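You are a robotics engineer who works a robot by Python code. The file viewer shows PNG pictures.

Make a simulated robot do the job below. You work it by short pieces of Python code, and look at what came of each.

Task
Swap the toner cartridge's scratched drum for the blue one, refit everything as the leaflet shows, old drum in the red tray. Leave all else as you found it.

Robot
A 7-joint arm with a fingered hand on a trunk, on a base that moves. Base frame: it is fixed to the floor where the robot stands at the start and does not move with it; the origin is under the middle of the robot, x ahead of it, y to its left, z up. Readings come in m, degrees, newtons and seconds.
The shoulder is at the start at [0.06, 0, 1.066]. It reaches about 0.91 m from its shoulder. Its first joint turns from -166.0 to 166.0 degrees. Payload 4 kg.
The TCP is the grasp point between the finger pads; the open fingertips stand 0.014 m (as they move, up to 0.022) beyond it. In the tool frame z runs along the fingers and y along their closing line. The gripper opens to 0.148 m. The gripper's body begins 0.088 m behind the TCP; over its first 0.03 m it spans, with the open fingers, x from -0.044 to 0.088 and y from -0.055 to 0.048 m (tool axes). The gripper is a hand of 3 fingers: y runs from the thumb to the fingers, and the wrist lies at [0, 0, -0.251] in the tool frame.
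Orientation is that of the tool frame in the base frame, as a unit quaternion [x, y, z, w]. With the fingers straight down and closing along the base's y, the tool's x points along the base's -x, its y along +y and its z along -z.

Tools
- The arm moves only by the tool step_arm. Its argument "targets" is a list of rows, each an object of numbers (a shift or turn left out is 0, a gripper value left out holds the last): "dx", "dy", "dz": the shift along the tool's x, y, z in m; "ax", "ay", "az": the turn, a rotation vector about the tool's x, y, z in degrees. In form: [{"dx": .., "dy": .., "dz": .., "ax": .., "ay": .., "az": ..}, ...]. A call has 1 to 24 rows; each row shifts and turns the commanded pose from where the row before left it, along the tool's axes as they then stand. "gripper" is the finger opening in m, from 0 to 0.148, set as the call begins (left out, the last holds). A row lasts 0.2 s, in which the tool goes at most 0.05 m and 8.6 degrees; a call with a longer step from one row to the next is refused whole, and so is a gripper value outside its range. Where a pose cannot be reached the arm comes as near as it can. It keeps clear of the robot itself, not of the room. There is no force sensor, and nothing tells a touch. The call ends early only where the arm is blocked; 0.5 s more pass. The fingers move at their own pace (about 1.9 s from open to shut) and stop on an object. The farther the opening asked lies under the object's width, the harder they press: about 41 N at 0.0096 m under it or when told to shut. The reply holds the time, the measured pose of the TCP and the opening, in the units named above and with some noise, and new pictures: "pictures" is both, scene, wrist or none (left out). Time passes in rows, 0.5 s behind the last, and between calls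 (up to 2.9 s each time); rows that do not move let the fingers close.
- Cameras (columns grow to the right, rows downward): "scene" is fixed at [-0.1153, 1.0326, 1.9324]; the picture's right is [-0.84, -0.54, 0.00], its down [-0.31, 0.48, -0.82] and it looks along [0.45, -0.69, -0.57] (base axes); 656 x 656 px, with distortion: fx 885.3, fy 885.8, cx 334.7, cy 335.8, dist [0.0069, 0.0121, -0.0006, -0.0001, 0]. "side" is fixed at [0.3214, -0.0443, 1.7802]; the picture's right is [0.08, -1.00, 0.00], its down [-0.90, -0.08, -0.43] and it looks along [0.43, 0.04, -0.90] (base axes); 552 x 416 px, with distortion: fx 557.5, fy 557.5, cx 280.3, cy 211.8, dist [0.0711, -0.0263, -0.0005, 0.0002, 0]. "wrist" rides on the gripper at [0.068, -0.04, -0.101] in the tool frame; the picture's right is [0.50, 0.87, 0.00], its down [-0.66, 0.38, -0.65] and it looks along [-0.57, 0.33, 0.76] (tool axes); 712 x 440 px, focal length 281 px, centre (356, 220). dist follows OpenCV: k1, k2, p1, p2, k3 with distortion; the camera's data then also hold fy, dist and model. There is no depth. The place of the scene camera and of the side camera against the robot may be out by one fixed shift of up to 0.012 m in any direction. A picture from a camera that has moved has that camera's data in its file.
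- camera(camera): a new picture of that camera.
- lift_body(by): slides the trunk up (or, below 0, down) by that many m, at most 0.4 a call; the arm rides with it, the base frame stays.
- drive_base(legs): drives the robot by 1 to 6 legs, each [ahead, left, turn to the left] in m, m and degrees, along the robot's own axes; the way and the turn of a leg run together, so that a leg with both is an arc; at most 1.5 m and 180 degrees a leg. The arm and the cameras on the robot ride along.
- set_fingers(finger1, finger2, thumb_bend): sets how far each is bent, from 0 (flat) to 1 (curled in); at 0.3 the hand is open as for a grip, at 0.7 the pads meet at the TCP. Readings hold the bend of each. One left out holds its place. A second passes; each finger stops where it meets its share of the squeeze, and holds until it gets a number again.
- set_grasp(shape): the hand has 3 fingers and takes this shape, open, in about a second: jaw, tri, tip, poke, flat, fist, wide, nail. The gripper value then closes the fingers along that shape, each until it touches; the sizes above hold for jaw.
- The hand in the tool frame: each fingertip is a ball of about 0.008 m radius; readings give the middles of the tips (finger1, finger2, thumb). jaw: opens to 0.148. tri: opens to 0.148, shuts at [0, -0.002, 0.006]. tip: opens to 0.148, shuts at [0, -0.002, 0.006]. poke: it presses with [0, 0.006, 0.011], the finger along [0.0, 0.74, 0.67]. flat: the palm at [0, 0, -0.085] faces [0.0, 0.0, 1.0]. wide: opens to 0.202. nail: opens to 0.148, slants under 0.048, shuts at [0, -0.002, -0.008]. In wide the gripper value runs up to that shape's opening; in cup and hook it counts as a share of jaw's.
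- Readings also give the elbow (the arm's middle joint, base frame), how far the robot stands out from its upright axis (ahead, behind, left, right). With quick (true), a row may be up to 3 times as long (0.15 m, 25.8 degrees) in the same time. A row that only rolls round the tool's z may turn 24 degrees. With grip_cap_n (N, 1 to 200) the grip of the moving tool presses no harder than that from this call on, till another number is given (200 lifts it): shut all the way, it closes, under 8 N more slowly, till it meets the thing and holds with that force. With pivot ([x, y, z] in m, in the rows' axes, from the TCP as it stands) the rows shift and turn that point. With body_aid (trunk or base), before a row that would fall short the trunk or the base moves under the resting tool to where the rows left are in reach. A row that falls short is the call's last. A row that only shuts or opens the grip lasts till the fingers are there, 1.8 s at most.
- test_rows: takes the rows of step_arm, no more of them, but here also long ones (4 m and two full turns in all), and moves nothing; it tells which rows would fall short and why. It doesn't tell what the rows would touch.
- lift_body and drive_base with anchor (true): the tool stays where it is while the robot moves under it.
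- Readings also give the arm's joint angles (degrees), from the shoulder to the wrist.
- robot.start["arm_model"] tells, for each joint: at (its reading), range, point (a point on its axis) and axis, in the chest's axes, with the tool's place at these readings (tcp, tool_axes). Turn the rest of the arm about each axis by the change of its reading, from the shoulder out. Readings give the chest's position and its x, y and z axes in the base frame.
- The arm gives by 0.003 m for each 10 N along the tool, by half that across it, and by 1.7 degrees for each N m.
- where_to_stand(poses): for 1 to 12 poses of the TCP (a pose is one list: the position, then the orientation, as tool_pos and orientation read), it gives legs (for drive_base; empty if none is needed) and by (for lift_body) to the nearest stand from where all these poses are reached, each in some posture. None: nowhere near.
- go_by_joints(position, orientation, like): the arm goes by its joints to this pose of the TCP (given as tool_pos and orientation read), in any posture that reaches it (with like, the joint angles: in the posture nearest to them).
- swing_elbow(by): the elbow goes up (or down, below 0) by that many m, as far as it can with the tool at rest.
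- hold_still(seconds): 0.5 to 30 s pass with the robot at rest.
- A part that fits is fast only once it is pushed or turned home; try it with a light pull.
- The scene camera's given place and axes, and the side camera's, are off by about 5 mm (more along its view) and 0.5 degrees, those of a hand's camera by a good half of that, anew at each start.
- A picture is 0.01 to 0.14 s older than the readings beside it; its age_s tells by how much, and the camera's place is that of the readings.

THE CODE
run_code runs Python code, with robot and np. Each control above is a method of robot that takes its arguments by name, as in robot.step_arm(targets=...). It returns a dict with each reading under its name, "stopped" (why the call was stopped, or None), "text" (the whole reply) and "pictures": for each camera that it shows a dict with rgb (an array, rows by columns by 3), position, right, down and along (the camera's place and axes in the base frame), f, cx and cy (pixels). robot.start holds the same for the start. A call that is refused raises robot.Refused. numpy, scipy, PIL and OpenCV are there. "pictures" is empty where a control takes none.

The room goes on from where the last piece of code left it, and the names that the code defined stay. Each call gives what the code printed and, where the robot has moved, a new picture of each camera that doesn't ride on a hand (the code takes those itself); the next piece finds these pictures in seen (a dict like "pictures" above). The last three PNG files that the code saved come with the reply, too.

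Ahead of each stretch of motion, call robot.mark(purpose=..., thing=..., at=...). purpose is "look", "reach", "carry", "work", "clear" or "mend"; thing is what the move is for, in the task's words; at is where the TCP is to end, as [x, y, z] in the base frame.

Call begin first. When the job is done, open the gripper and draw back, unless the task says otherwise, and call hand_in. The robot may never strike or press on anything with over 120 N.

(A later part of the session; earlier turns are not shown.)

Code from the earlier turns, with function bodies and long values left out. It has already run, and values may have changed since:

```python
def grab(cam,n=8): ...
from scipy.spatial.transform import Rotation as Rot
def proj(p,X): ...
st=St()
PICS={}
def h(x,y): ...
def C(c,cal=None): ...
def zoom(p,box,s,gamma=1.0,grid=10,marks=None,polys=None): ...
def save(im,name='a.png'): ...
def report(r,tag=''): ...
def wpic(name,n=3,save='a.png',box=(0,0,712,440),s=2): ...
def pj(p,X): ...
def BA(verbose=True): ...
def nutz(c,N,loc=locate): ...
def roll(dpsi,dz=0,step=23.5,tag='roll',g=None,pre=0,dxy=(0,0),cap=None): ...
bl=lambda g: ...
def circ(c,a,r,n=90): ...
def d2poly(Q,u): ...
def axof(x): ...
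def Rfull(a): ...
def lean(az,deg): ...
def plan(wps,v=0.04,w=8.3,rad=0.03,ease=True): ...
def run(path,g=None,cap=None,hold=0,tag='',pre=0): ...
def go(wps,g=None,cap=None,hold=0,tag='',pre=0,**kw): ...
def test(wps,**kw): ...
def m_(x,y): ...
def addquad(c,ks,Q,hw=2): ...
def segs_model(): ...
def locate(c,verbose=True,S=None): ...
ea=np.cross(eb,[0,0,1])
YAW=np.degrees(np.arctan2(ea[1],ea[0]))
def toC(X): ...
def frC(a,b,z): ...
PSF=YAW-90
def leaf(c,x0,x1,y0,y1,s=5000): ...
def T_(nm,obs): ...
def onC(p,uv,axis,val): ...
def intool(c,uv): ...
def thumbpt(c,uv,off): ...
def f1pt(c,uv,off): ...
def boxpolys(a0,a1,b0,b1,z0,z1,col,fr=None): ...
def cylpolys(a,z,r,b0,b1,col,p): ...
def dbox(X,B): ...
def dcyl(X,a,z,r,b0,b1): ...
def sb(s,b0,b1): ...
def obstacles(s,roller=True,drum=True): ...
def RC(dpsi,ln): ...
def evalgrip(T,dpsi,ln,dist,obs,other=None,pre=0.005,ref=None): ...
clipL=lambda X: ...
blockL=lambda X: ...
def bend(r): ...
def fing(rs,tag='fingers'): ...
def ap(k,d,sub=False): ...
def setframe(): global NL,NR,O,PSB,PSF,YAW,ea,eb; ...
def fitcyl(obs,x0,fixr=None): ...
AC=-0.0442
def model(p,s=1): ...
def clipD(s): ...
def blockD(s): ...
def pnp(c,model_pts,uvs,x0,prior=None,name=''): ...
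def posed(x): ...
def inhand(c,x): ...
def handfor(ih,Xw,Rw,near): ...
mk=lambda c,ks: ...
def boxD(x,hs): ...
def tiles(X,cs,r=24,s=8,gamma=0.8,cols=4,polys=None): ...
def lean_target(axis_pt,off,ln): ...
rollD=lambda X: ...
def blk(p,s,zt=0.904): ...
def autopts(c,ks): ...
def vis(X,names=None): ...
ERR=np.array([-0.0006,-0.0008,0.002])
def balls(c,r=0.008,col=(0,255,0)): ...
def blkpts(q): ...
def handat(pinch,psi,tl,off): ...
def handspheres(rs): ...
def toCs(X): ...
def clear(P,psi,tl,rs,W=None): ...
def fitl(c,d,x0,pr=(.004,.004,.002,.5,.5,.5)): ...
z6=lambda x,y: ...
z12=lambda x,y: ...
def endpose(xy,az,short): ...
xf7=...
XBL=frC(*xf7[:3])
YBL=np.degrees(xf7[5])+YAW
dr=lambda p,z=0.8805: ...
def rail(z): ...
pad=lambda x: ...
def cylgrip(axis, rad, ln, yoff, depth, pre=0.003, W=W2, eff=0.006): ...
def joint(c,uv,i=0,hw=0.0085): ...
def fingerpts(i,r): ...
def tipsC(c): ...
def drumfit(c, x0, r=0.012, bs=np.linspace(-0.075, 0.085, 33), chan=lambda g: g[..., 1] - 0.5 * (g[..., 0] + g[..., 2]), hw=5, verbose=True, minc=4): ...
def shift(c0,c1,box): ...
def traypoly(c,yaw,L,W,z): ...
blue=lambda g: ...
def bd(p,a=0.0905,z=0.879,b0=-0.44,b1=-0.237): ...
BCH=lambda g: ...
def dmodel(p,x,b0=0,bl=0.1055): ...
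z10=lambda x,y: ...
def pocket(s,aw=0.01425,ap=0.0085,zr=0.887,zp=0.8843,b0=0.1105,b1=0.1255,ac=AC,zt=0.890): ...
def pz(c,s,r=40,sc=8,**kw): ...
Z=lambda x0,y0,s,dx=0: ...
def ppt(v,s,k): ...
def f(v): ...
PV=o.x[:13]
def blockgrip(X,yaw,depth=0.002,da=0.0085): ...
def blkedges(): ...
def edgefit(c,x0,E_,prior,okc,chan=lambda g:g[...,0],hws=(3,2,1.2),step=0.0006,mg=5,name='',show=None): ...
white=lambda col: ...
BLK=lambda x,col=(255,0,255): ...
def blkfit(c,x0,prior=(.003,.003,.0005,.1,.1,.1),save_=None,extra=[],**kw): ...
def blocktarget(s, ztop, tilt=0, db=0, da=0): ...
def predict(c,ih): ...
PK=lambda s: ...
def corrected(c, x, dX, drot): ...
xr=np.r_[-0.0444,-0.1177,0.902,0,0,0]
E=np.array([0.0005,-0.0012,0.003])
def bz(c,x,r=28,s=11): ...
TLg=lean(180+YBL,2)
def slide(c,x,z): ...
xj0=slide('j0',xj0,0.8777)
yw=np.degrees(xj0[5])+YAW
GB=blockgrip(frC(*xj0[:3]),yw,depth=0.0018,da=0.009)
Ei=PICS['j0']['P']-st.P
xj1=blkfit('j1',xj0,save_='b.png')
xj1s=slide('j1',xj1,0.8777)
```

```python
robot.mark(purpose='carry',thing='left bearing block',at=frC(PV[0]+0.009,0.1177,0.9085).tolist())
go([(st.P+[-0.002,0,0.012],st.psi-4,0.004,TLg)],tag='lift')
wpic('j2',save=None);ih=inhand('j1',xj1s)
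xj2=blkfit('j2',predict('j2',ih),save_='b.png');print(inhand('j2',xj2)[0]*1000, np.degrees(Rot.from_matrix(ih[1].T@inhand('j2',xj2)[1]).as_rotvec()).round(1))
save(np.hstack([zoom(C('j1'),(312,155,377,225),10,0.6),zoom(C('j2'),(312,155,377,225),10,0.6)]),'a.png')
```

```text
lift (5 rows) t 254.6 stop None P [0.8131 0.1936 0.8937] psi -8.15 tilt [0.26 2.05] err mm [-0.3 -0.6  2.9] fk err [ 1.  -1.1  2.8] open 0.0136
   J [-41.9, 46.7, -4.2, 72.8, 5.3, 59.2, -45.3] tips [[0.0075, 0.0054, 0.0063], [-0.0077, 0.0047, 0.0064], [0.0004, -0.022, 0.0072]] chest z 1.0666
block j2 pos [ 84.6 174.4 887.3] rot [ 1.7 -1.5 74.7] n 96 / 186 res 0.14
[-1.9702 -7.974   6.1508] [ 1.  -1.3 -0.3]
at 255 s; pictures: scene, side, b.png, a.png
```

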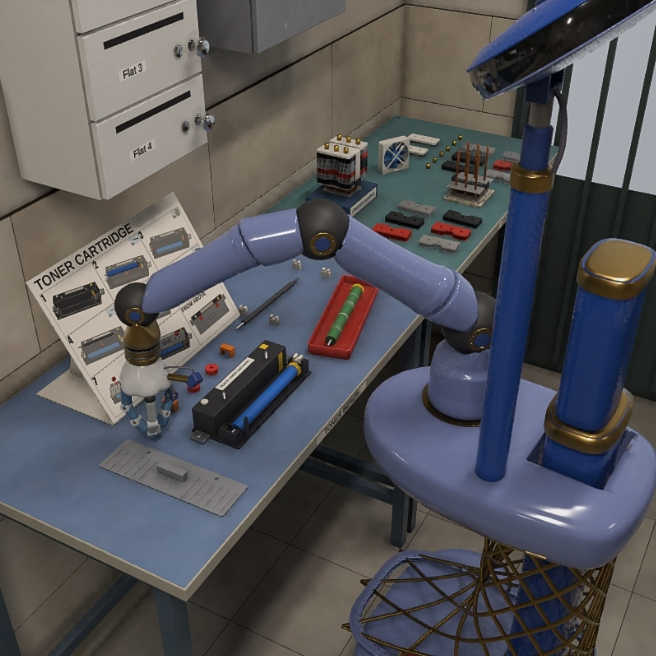

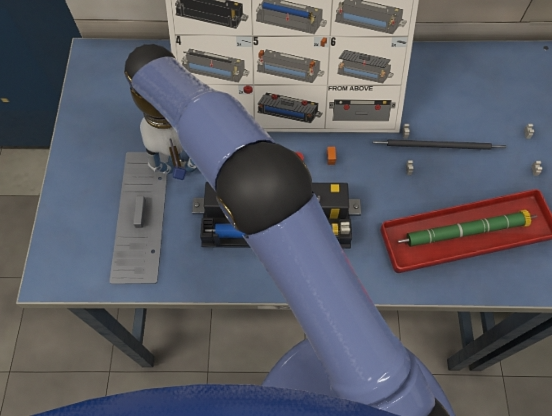

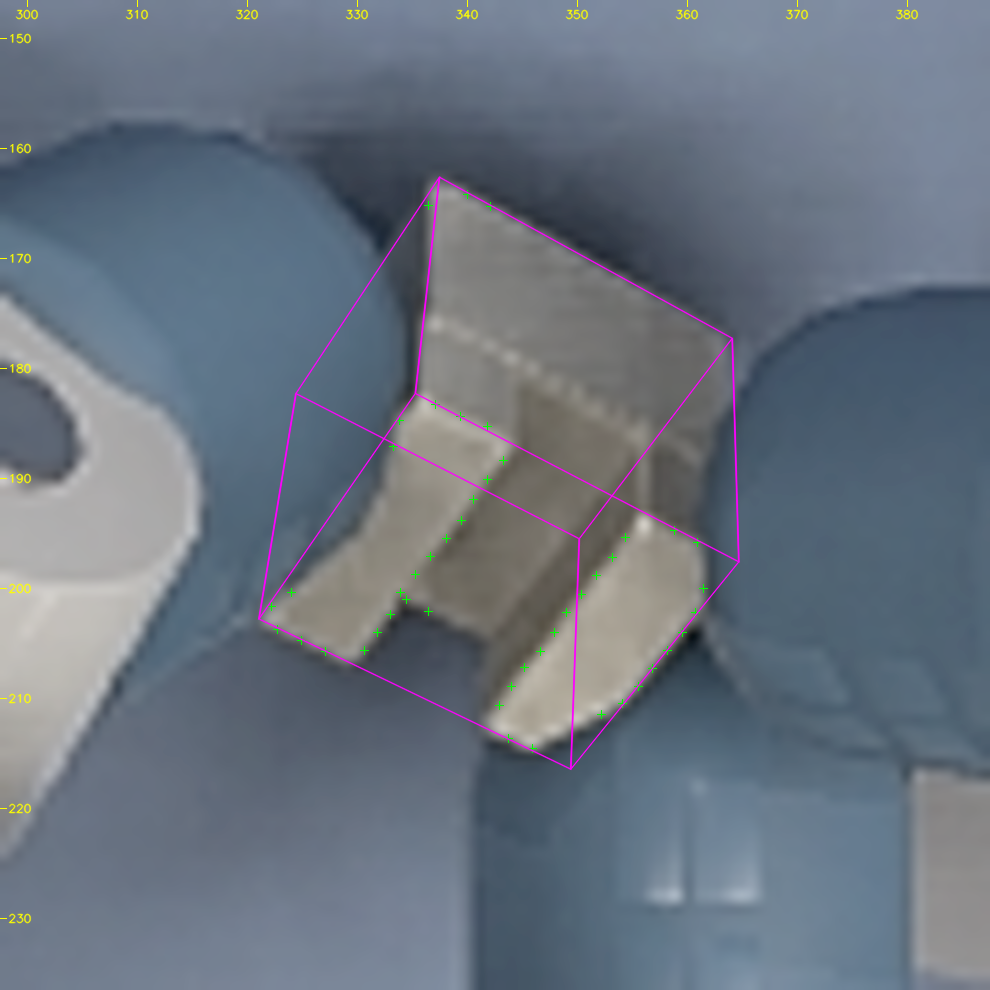

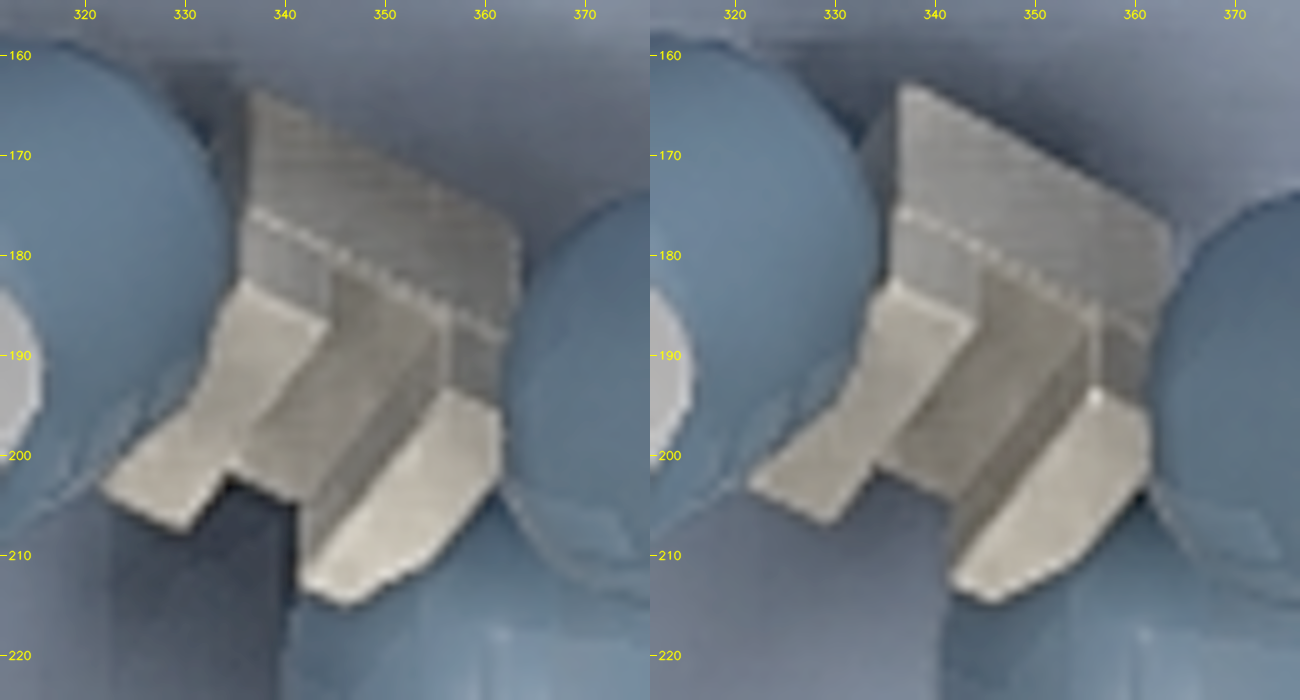

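```python
xj2s=slide('j2',xj2,xj2[2]+0.0012);ih=inhand('j2',xj2s);print(ih[0]*1000)
Xw,Rw=blocktarget(1,0.9135,1.5);P_,ps,tl=handfor(ih,Xw,Rw,PSF);print(P_,ps,tl)
E=np.array([0.0005,-0.0011,0.003])
W_=[((0.765,0.183,0.912),-42,0.018,TLg*0.5+tl*0.5),(frC(AC+0.012,0.162,0.921),ps+3,0.018,tl),(P_+[0,0,0.004]-E,ps,0.014,tl),(P_-E,ps,0.004,tl)]
pa=plan(W_,rad=0.02,w=7);print(len(pa),[min(clear(a[:3]+E,a[3],a[4:6],[.009,.009,.022]).values()) for a in pa])
run(pa,tag='block over pocket')
wpic('j3');locate('j3')
xj3=blkfit('j3',predict('j3',ih),save_='b.png',extra=PK(1));print(inhand('j3',xj3)[0]*1000)
```

```text
[-1.1464 -8.3584  4.9366]
[0.6992 0.1218 0.9184] -82.89021457478397 [-1.7726 -0.0928]
15 [20.2, 18.5, 15.7, 18.3, 20.9, 22.6, 23.8, 24.1, 20.6, 17.7, 11.6, 6.6, 6.5, 5.8, 4.7]
block over pocket (15 rows) t 257.9 stop None P [0.6989 0.1231 0.9187] psi -82.68 tilt [-0.07 -2.05] err mm [0.2 0.1 3.3] fk err [ 1.4 -0.3  3.7] open 0.0136
   J [-63.8, 28.2, -25.8, 104.7, 13.3, 51.6, 25.0] tips [[0.0075, 0.0054, 0.0063], [-0.0077, 0.0047, 0.0064], [0.0004, -0.022, 0.0072]] chest z 1.0668
  located j3 [0.6992 0.1221 0.919 ] [ 0.3 -1.   0.3] n 115 med res 0.14 cmd err [ 0.5 -0.8  3.6]
block j3 pos [-43.2 117.8 913.5] rot [-1.6  0.5 -0. ] n 130 / 186 res 0.15
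[-1.6906 -8.301   5.5477]
at 258 s; pictures: scene, side, a.png, b.png
```

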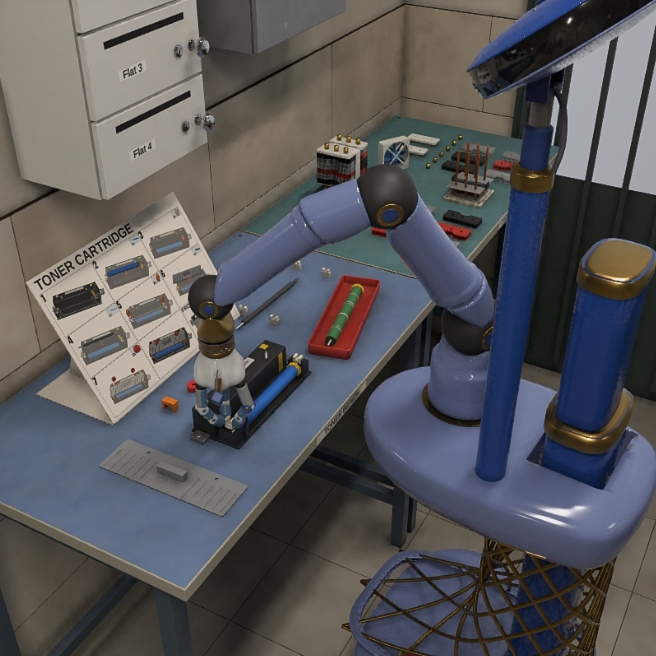

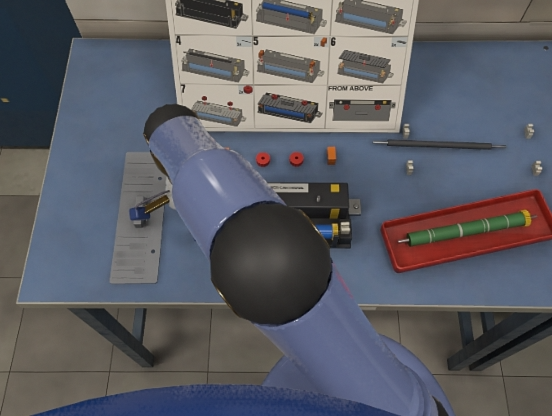

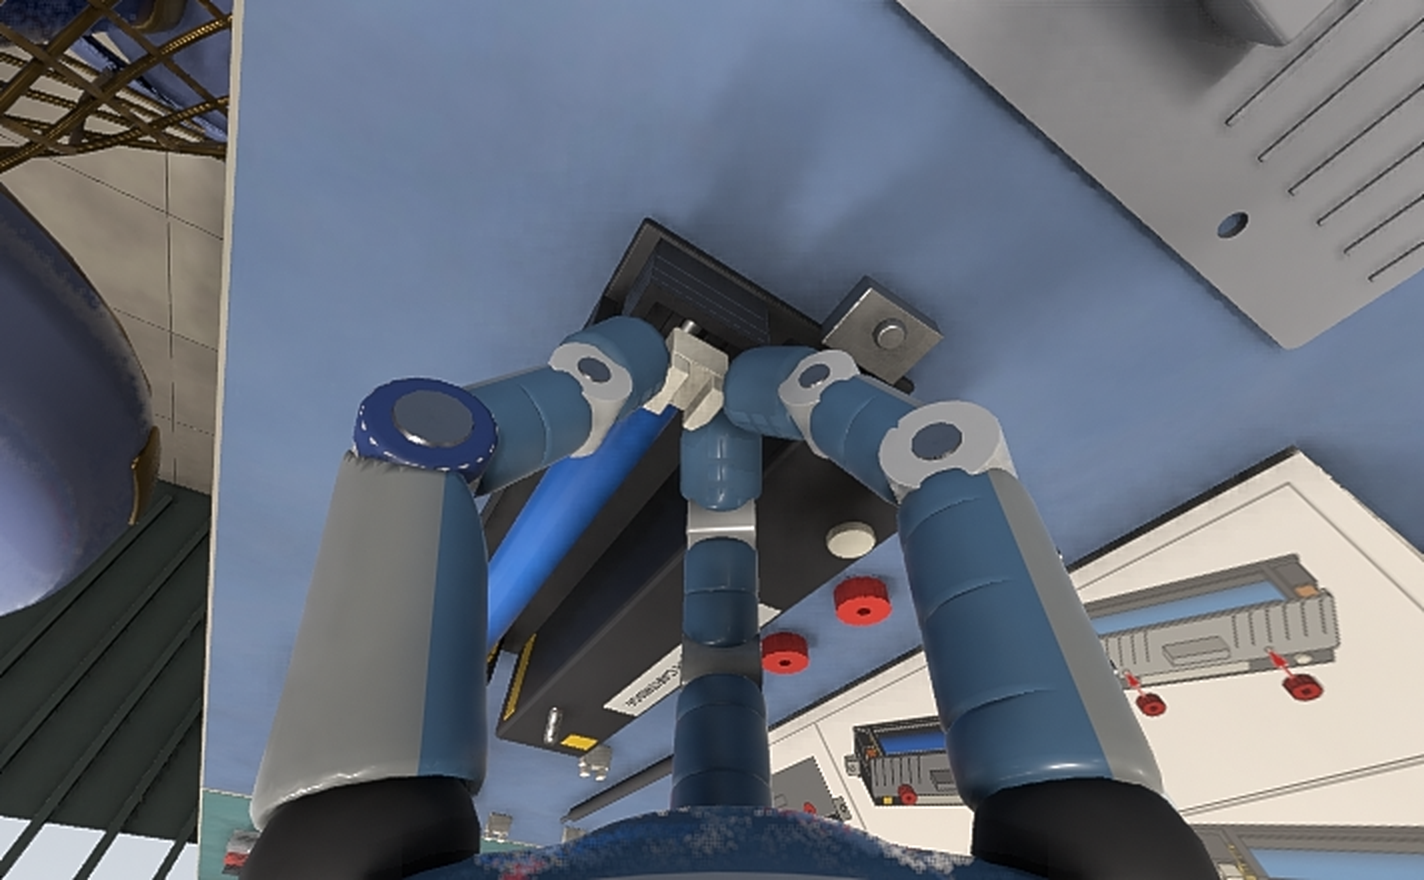

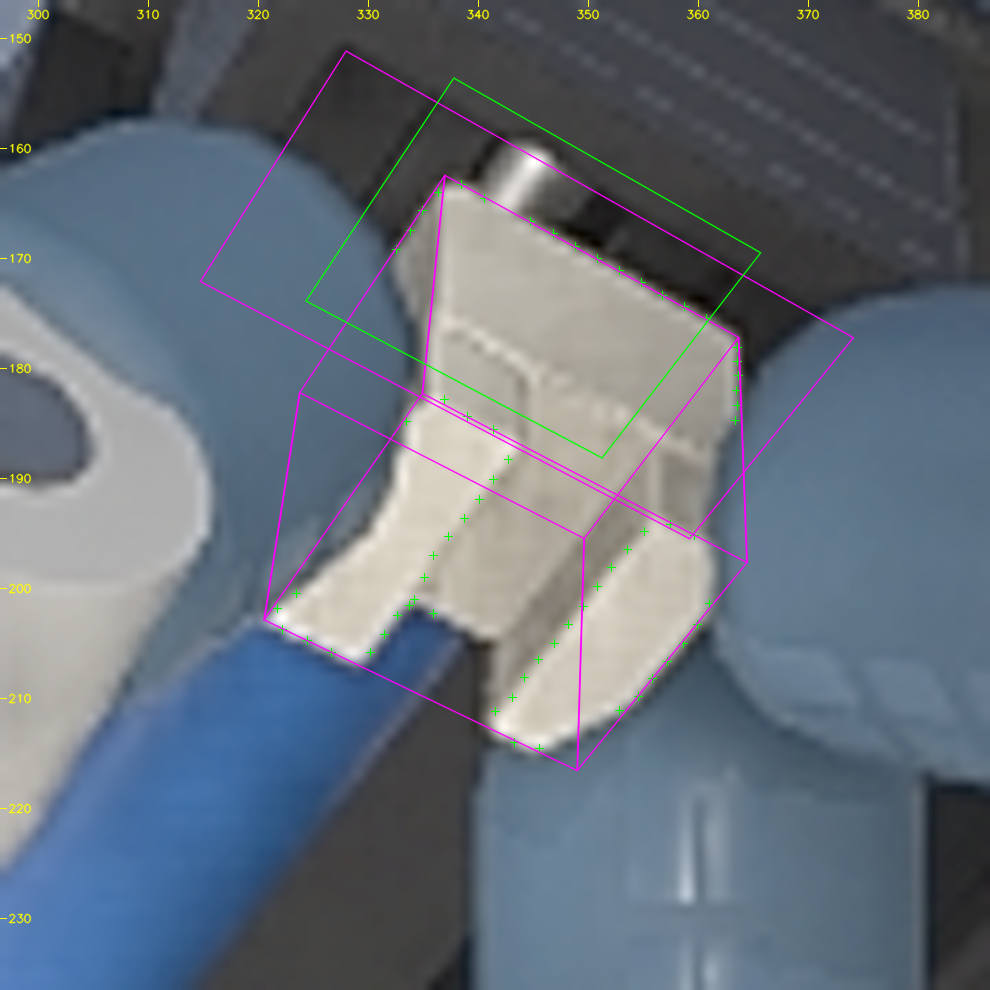

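```python
ih=inhand('j3',slide('j3',xj3,0.9141))
P_,ps,tl=corrected('j3',xj3,[0.0001,-0.0002,-0.0075],[0,0,0])
go([(P_,ps,0.002,tl)],tag='into recess')
wpic('j4',save=None);locate('j4')
xj4=blkfit('j4',predict('j4',ih),save_='b.png',extra=PK(1));print(inhand('j4',xj4)[0]*1000)
```

```text
into recess (5 rows) t 259.1 stop None P [0.6993 0.1213 0.9114] psi -82.68 tilt [-0.04 -2.12] err mm [ 0.5 -1.4  3.5] fk err [ 1.5 -0.6  3. ] open 0.0136
   J [-63.4, 29.0, -25.4, 105.1, 13.7, 50.5, 24.7] tips [[0.0075, 0.0054, 0.0063], [-0.0077, 0.0047, 0.0064], [0.0004, -0.022, 0.0072]] chest z 1.0668
  located j4 [0.6998 0.1219 0.9116] [0.5 0.5 0.2] n 114 med res 0.13 cmd err [ 1.  -0.8  3.8]
block j4 pos [-42.2 116.9 905.3] rot [-3.6 -0.  -0.3] n 133 / 186 res 0.17
[-2.3484 -8.0171  6.4421]
at 259 s; pictures: scene, side, b.png
```

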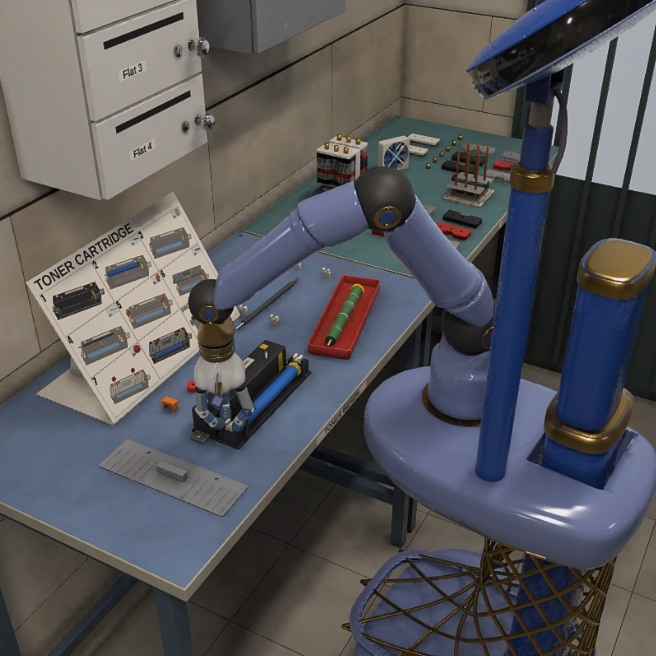

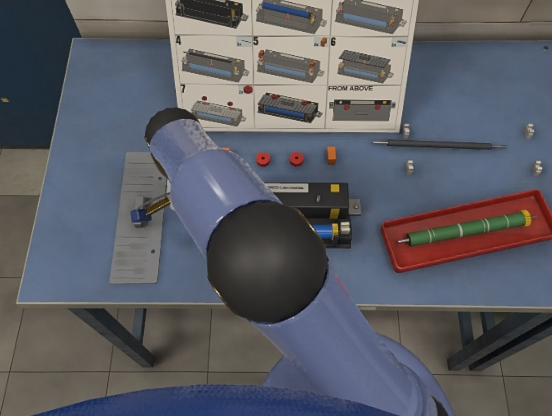

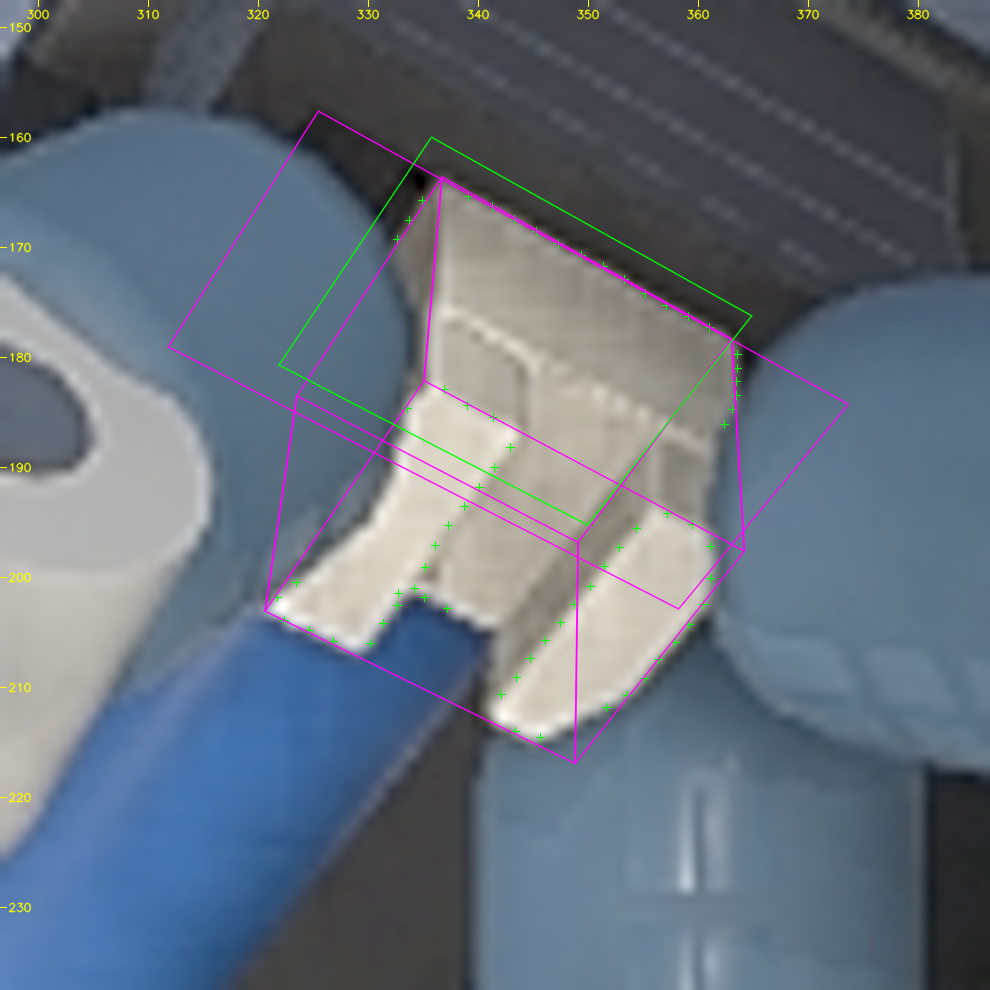

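```python
go([(st.P+[0,0,-0.0035]-ea*0.0004,st.psi,0.0015,st.tl)],tag='seat')
wpic('j5',save=None);locate('j5')
save(zoom(C('j5'),(312,150,382,225),10,0.6,polys=PK(1)),'a.png')
```

```text
seat (3 rows) t 259.9 stop None P [0.6989 0.1208 0.9078] psi -82.74 tilt [-0.04 -2.16] err mm [ 0.5 -1.9  3.5] fk err [ 1.3 -0.5  4.1] open 0.0136
   J [-63.4, 29.2, -25.3, 105.3, 13.8, 50.1, 24.7] tips [[0.0075, 0.0054, 0.0063], [-0.0077, 0.0047, 0.0064], [0.0004, -0.022, 0.0072]] chest z 1.0668
  located j5 [0.6992 0.1216 0.9088] [0.4 0.8 1. ] n 117 med res 0.14 cmd err [ 0.8 -1.1  4.5]
at 260 s; pictures: scene, side, a.png
```

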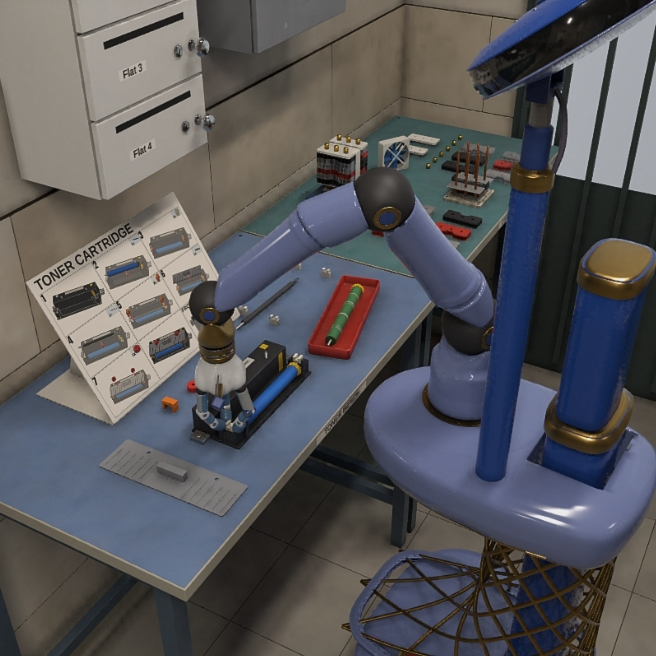

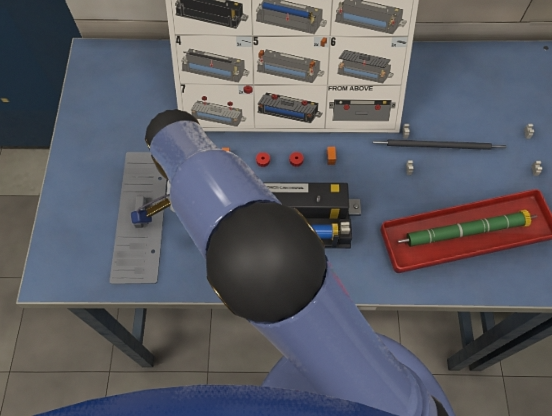

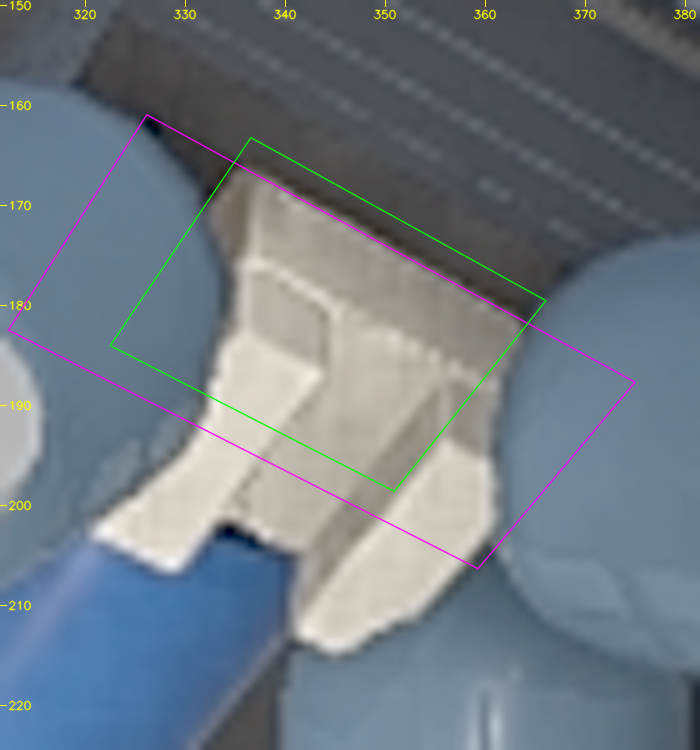

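```python
fing([0.012,0.012,0.028])
PRS=frC(-0.0432,0.1177,0.9165)
robot.mark(purpose='work',thing='left bearing block',at=PRS.tolist())
go([(st.P+[0,0,0.016],st.psi,0.008,st.tl)],tag='up')
wpic('j6',save=None);locate('j6');xl=np.r_[-0.043,0.1177,0.902,0,0,0]
xj6=blkfit('j6',xl,(.003,.003,.002,.1,.1,.1),hws=(4,3,2,1.2))
save(np.hstack([bz('b7',xl),bz('j6',xl)]),'a.png')
```

```text
fingers t 261.2 stop None P [0.6979 0.122  0.9089] psi -82.76 tilt [ 0.02 -2.18] err mm [-0.5 -0.7  4.5] fk err [-0.1 -0.2  3.7] open 0.0236
   J [-63.6, 29.2, -25.3, 105.4, 13.7, 50.1, 24.9] tips [[0.0099, 0.0079, 0.0052], [-0.0097, 0.0074, 0.0044], [-0.0002, -0.0299, 0.0073]] chest z 1.0668
   bend [0.68, 0.68, 0.59] r [12.5234 12.1002 29.9   ] asked [12. 12. 28.]
up (2 rows) t 262.1 stop None P [0.7005 0.1223 0.9243] psi -82.64 tilt [ 0.04 -2.07] err mm [ 2.1 -0.4  3.9] fk err [ 2.  -0.4  3.9] open 0.0229
   J [-63.7, 27.7, -25.7, 104.4, 12.8, 52.3, 25.3] tips [[0.0111, 0.0071, 0.005], [-0.0121, 0.0085, 0.0062], [-0.0008, -0.0294, 0.0068]] chest z 1.0668
  located j6 [0.6998 0.1222 0.9245] [-0.7 -0.1  0.2] n 117 med res 0.14 cmd err [ 1.4 -0.5  4.1]
block j6 pos [-43.5 117.6 902. ] rot [-1.8 -0.9 -2.7] n 155 / 186 res 0.11
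at 262 s; pictures: scene, side, a.png
```

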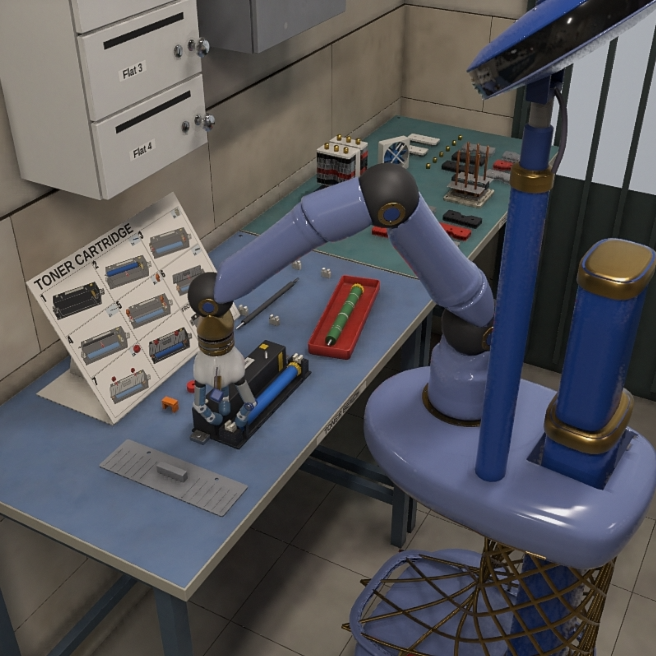

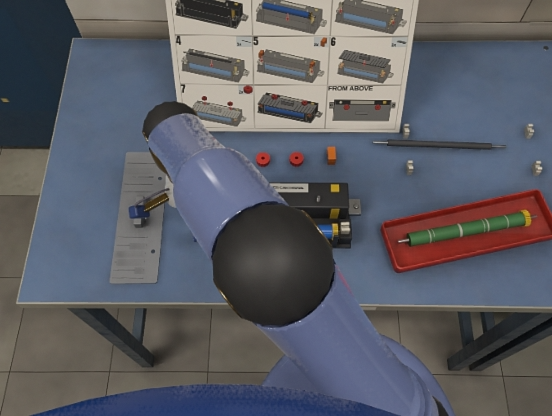

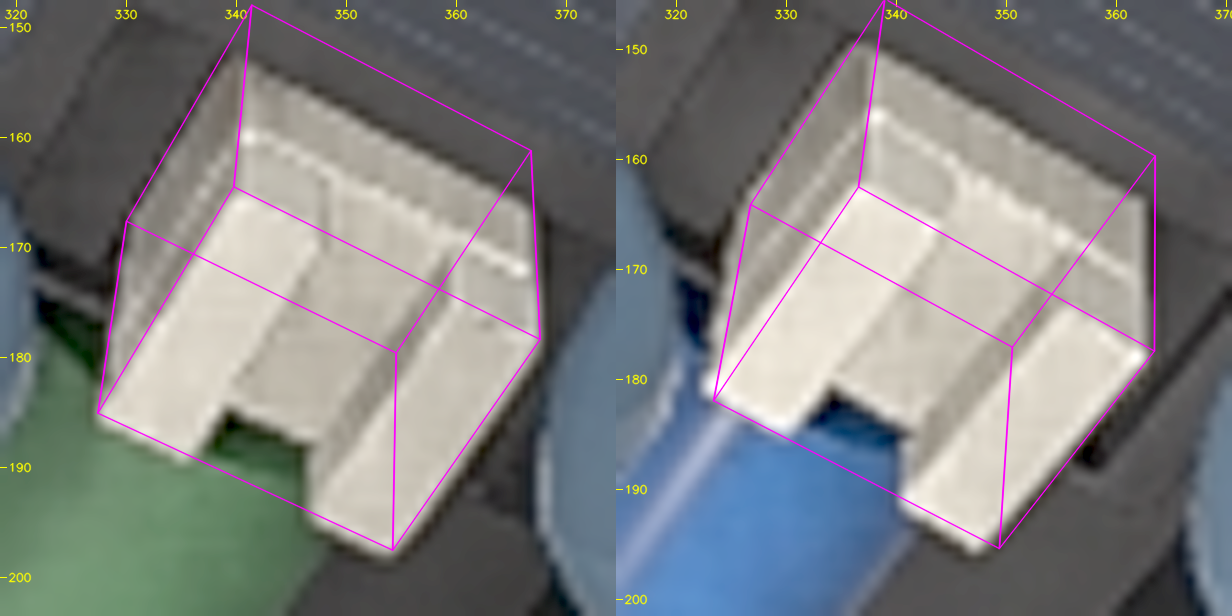

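```python
E=np.array([0.001,-0.0007,0.0037])
go([(PRS+[0,0,0.007]-E,PSF,0.003)],g=0.0,cap=8,tag='bunch')
go([(st.P+[0,0,-0.0105],PSF,0.003)],tag='press')
wpic('j7',save=None);locate('j7')
save(bz('j7',xl),'a.png')
# roller on the bench
T_('roller left end',[('D13',(372.5,141.7)),('S13',(235.5,328.5))]);T_('roller right end',[('D13',(505.5,146)),('S13',(298,277.5)),('h0',h(749,522)),('i0',h(573,717))])
save(zoom(C('D13'),(365,115,552,185),7,1),'b.png');save(zoom(C('S16'),(225,255,335,340),10,1),'c.png')
```

```text
bunch (4 rows) t 263.4 stop None P [0.6913 0.1183 0.9223] psi -85.36 tilt [-0.27 -0.2 ] err mm [ 1.2 -1.5  2.5] fk err [ 1.5 -0.6  3. ] open 0.0001
   J [-63.8, 25.9, -25.7, 107.5, 14.3, 50.1, 26.6] tips [[0.0058, 0.003, 0.0069], [-0.0071, 0.003, 0.007], [-0.0004, -0.0098, 0.0071]] chest z 1.0668
press (5 rows) t 264.6 stop None P [0.6911 0.1188 0.9185] psi -85.29 tilt [0.21 0.08] err mm [ 1.  -1.   9.2] fk err [ 1.4 -0.1  8.3] open 0.0001
   J [-63.7, 26.2, -25.4, 108.1, 14.5, 48.8, 26.5] tips [[0.0046, 0.0037, 0.0081], [-0.0067, 0.002, 0.0065], [0.0004, -0.0086, 0.0062]] chest z 1.067
  located j7 [0.6911 0.119  0.9186] [-0.1  0.2  0. ] n 101 med res 0.1 cmd err [ 0.9 -0.8  9.3]
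roller left end [ 0.1472 -0.1818  0.8656] [(0.0, 0.0), (-0.0, -0.0)]
roller right end [ 0.1379 -0.4299  0.8653] [(0.3, 0.2), (0.0, 0.0), (0.7, -0.9), (-0.0, 0.6)]
at 265 s; pictures: scene, side, a.png, b.png, c.png
```

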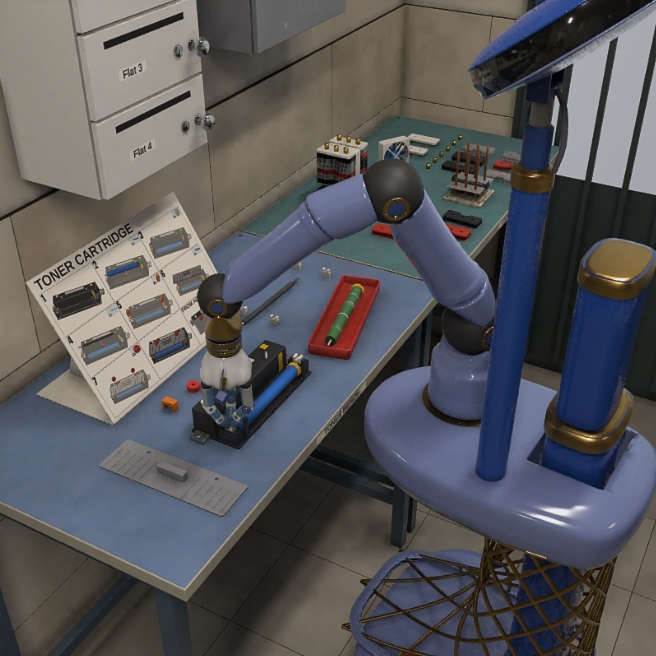

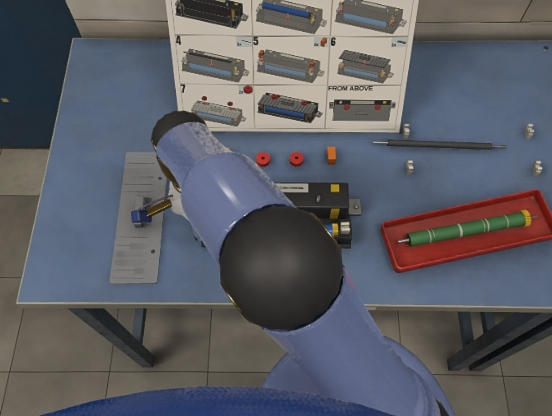

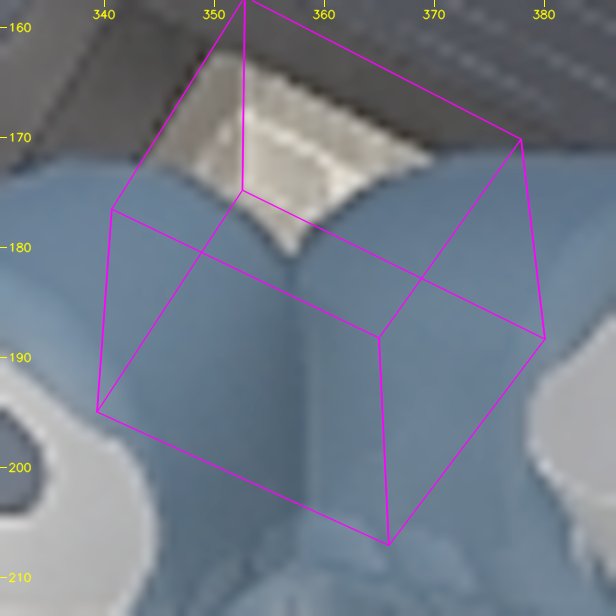

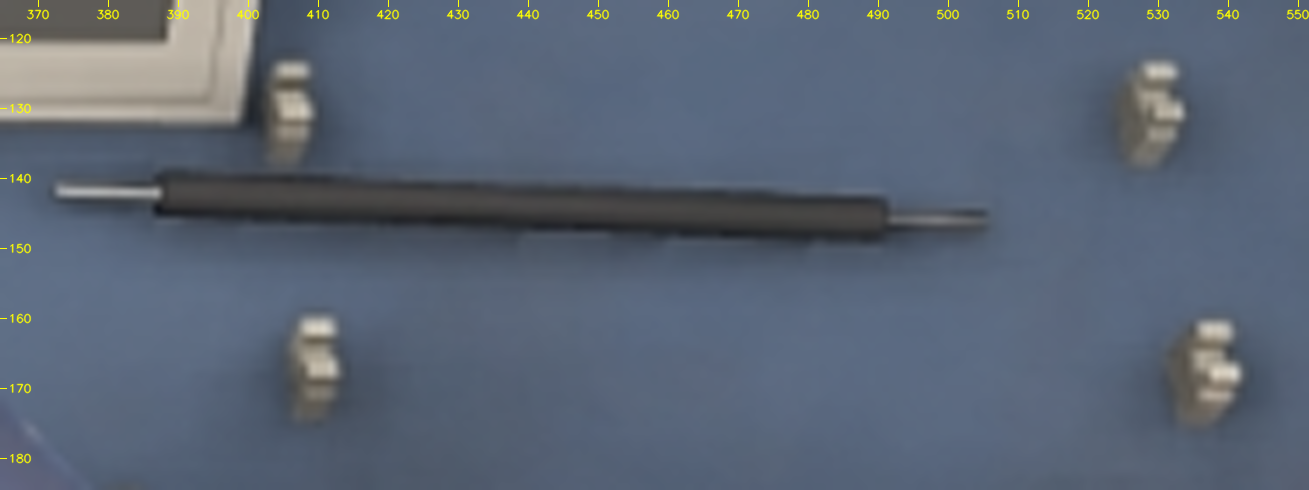

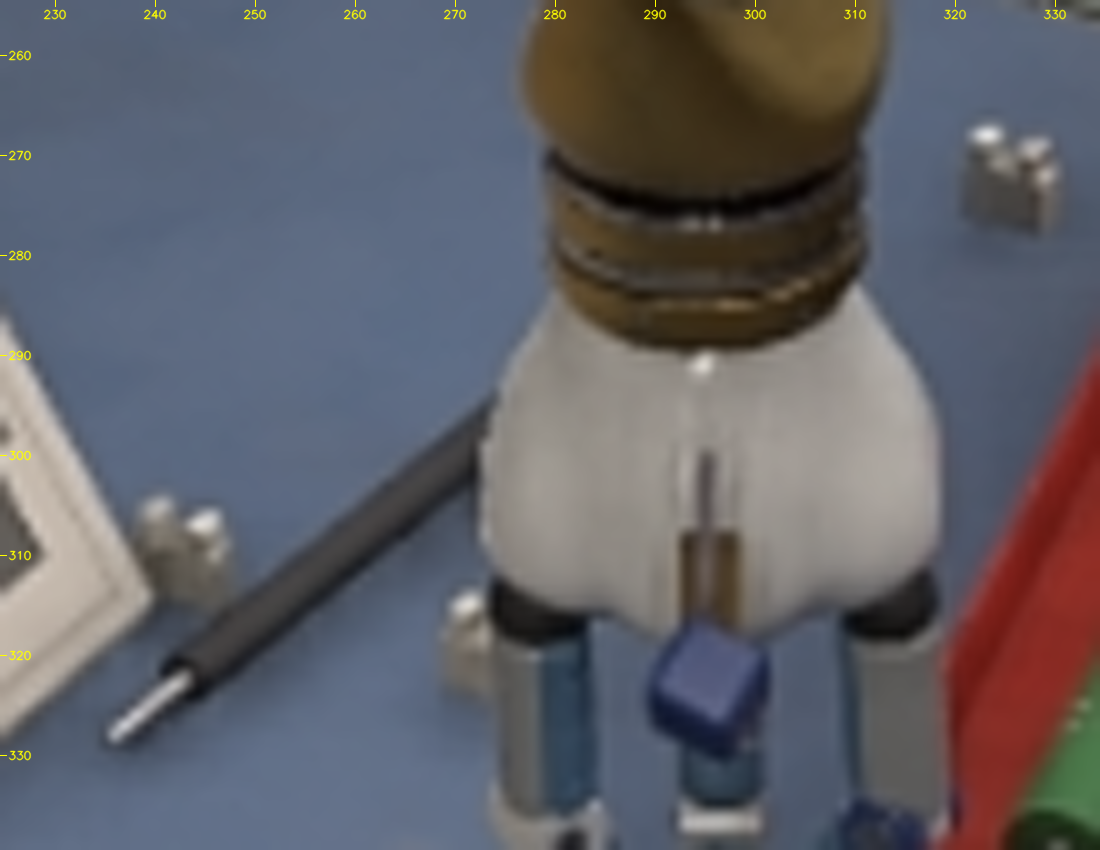

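```python
RA,RB,RY=0.1425,-0.306,YAW-2.15
GR=frC(RA+0.005,RB,0.868)
robot.mark(purpose='reach',thing='roller',at=GR.tolist())
go([(st.P+[0,0,0.025],PSF,0.015),(st.P+[0.01,-0.03,0.055],PSF,0.03)],tag='up')
r=robot.set_grasp(shape='nail');report(r,'nail')
go([(GR+[-0.02,0.04,0.095],RY-90,0.048),(GR+[0,0,0.032]-ERR,RY-90,0.025)],g=0.032,cap=8,tag='over roller')
wpic('p0');PICS['S17']=grab('scene',10)
u=proj(C('S17'),st.M)[0].astype(int);save(zoom(C('S17'),(u[0]-40,u[1]-45,u[0]+40,u[1]+30),12,0.9),'b.png')
```

```text
up (4 rows) t 265.8 stop None P [0.7022 0.0878 0.9667] psi -85.28 tilt [-0.04 -0.07] err mm [ 2.1 -2.   2.4] fk err [ 2.  -1.5  3.2] open 0.0001
   J [-61.9, 19.7, -27.5, 107.6, 11.0, 55.3, 25.0] tips [[0.0046, 0.0037, 0.0081], [-0.0067, 0.002, 0.0065], [0.0004, -0.0086, 0.0062]] chest z 1.0668
nail t 266.7 stop None P [0.7021 0.088  0.9666] psi -85.30 tilt [-0.09 -0.15] err mm [ 2.  -1.7  2.3] fk err [ 1.6 -0.9  3. ] open 0.1409
   J [-62.0, 19.8, -27.5, 107.5, 11.0, 55.4, 25.1] tips [[0.0658, 0.0379, 0.0083], [-0.0657, 0.038, 0.008], [-0.0001, -0.0788, 0.0084]] chest z 1.0668
over roller (13 rows) t 269.8 stop None P [ 0.9166 -0.288   0.9003] psi -87.27 tilt [-0.05  0.15] err mm [ 1.2 -0.6  2.3] fk err [ 0.7 -0.1  2.3] open 0.0318
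   J [-6.9, 46.8, -30.5, 78.0, 25.0, 62.0, -30.1] tips [[0.0194, 0.0122, -0.008], [-0.0207, 0.0125, -0.0083], [0.0, -0.0242, -0.0077]] chest z 1.0667
at 270 s; pictures: scene, side, a.png, b.png
```

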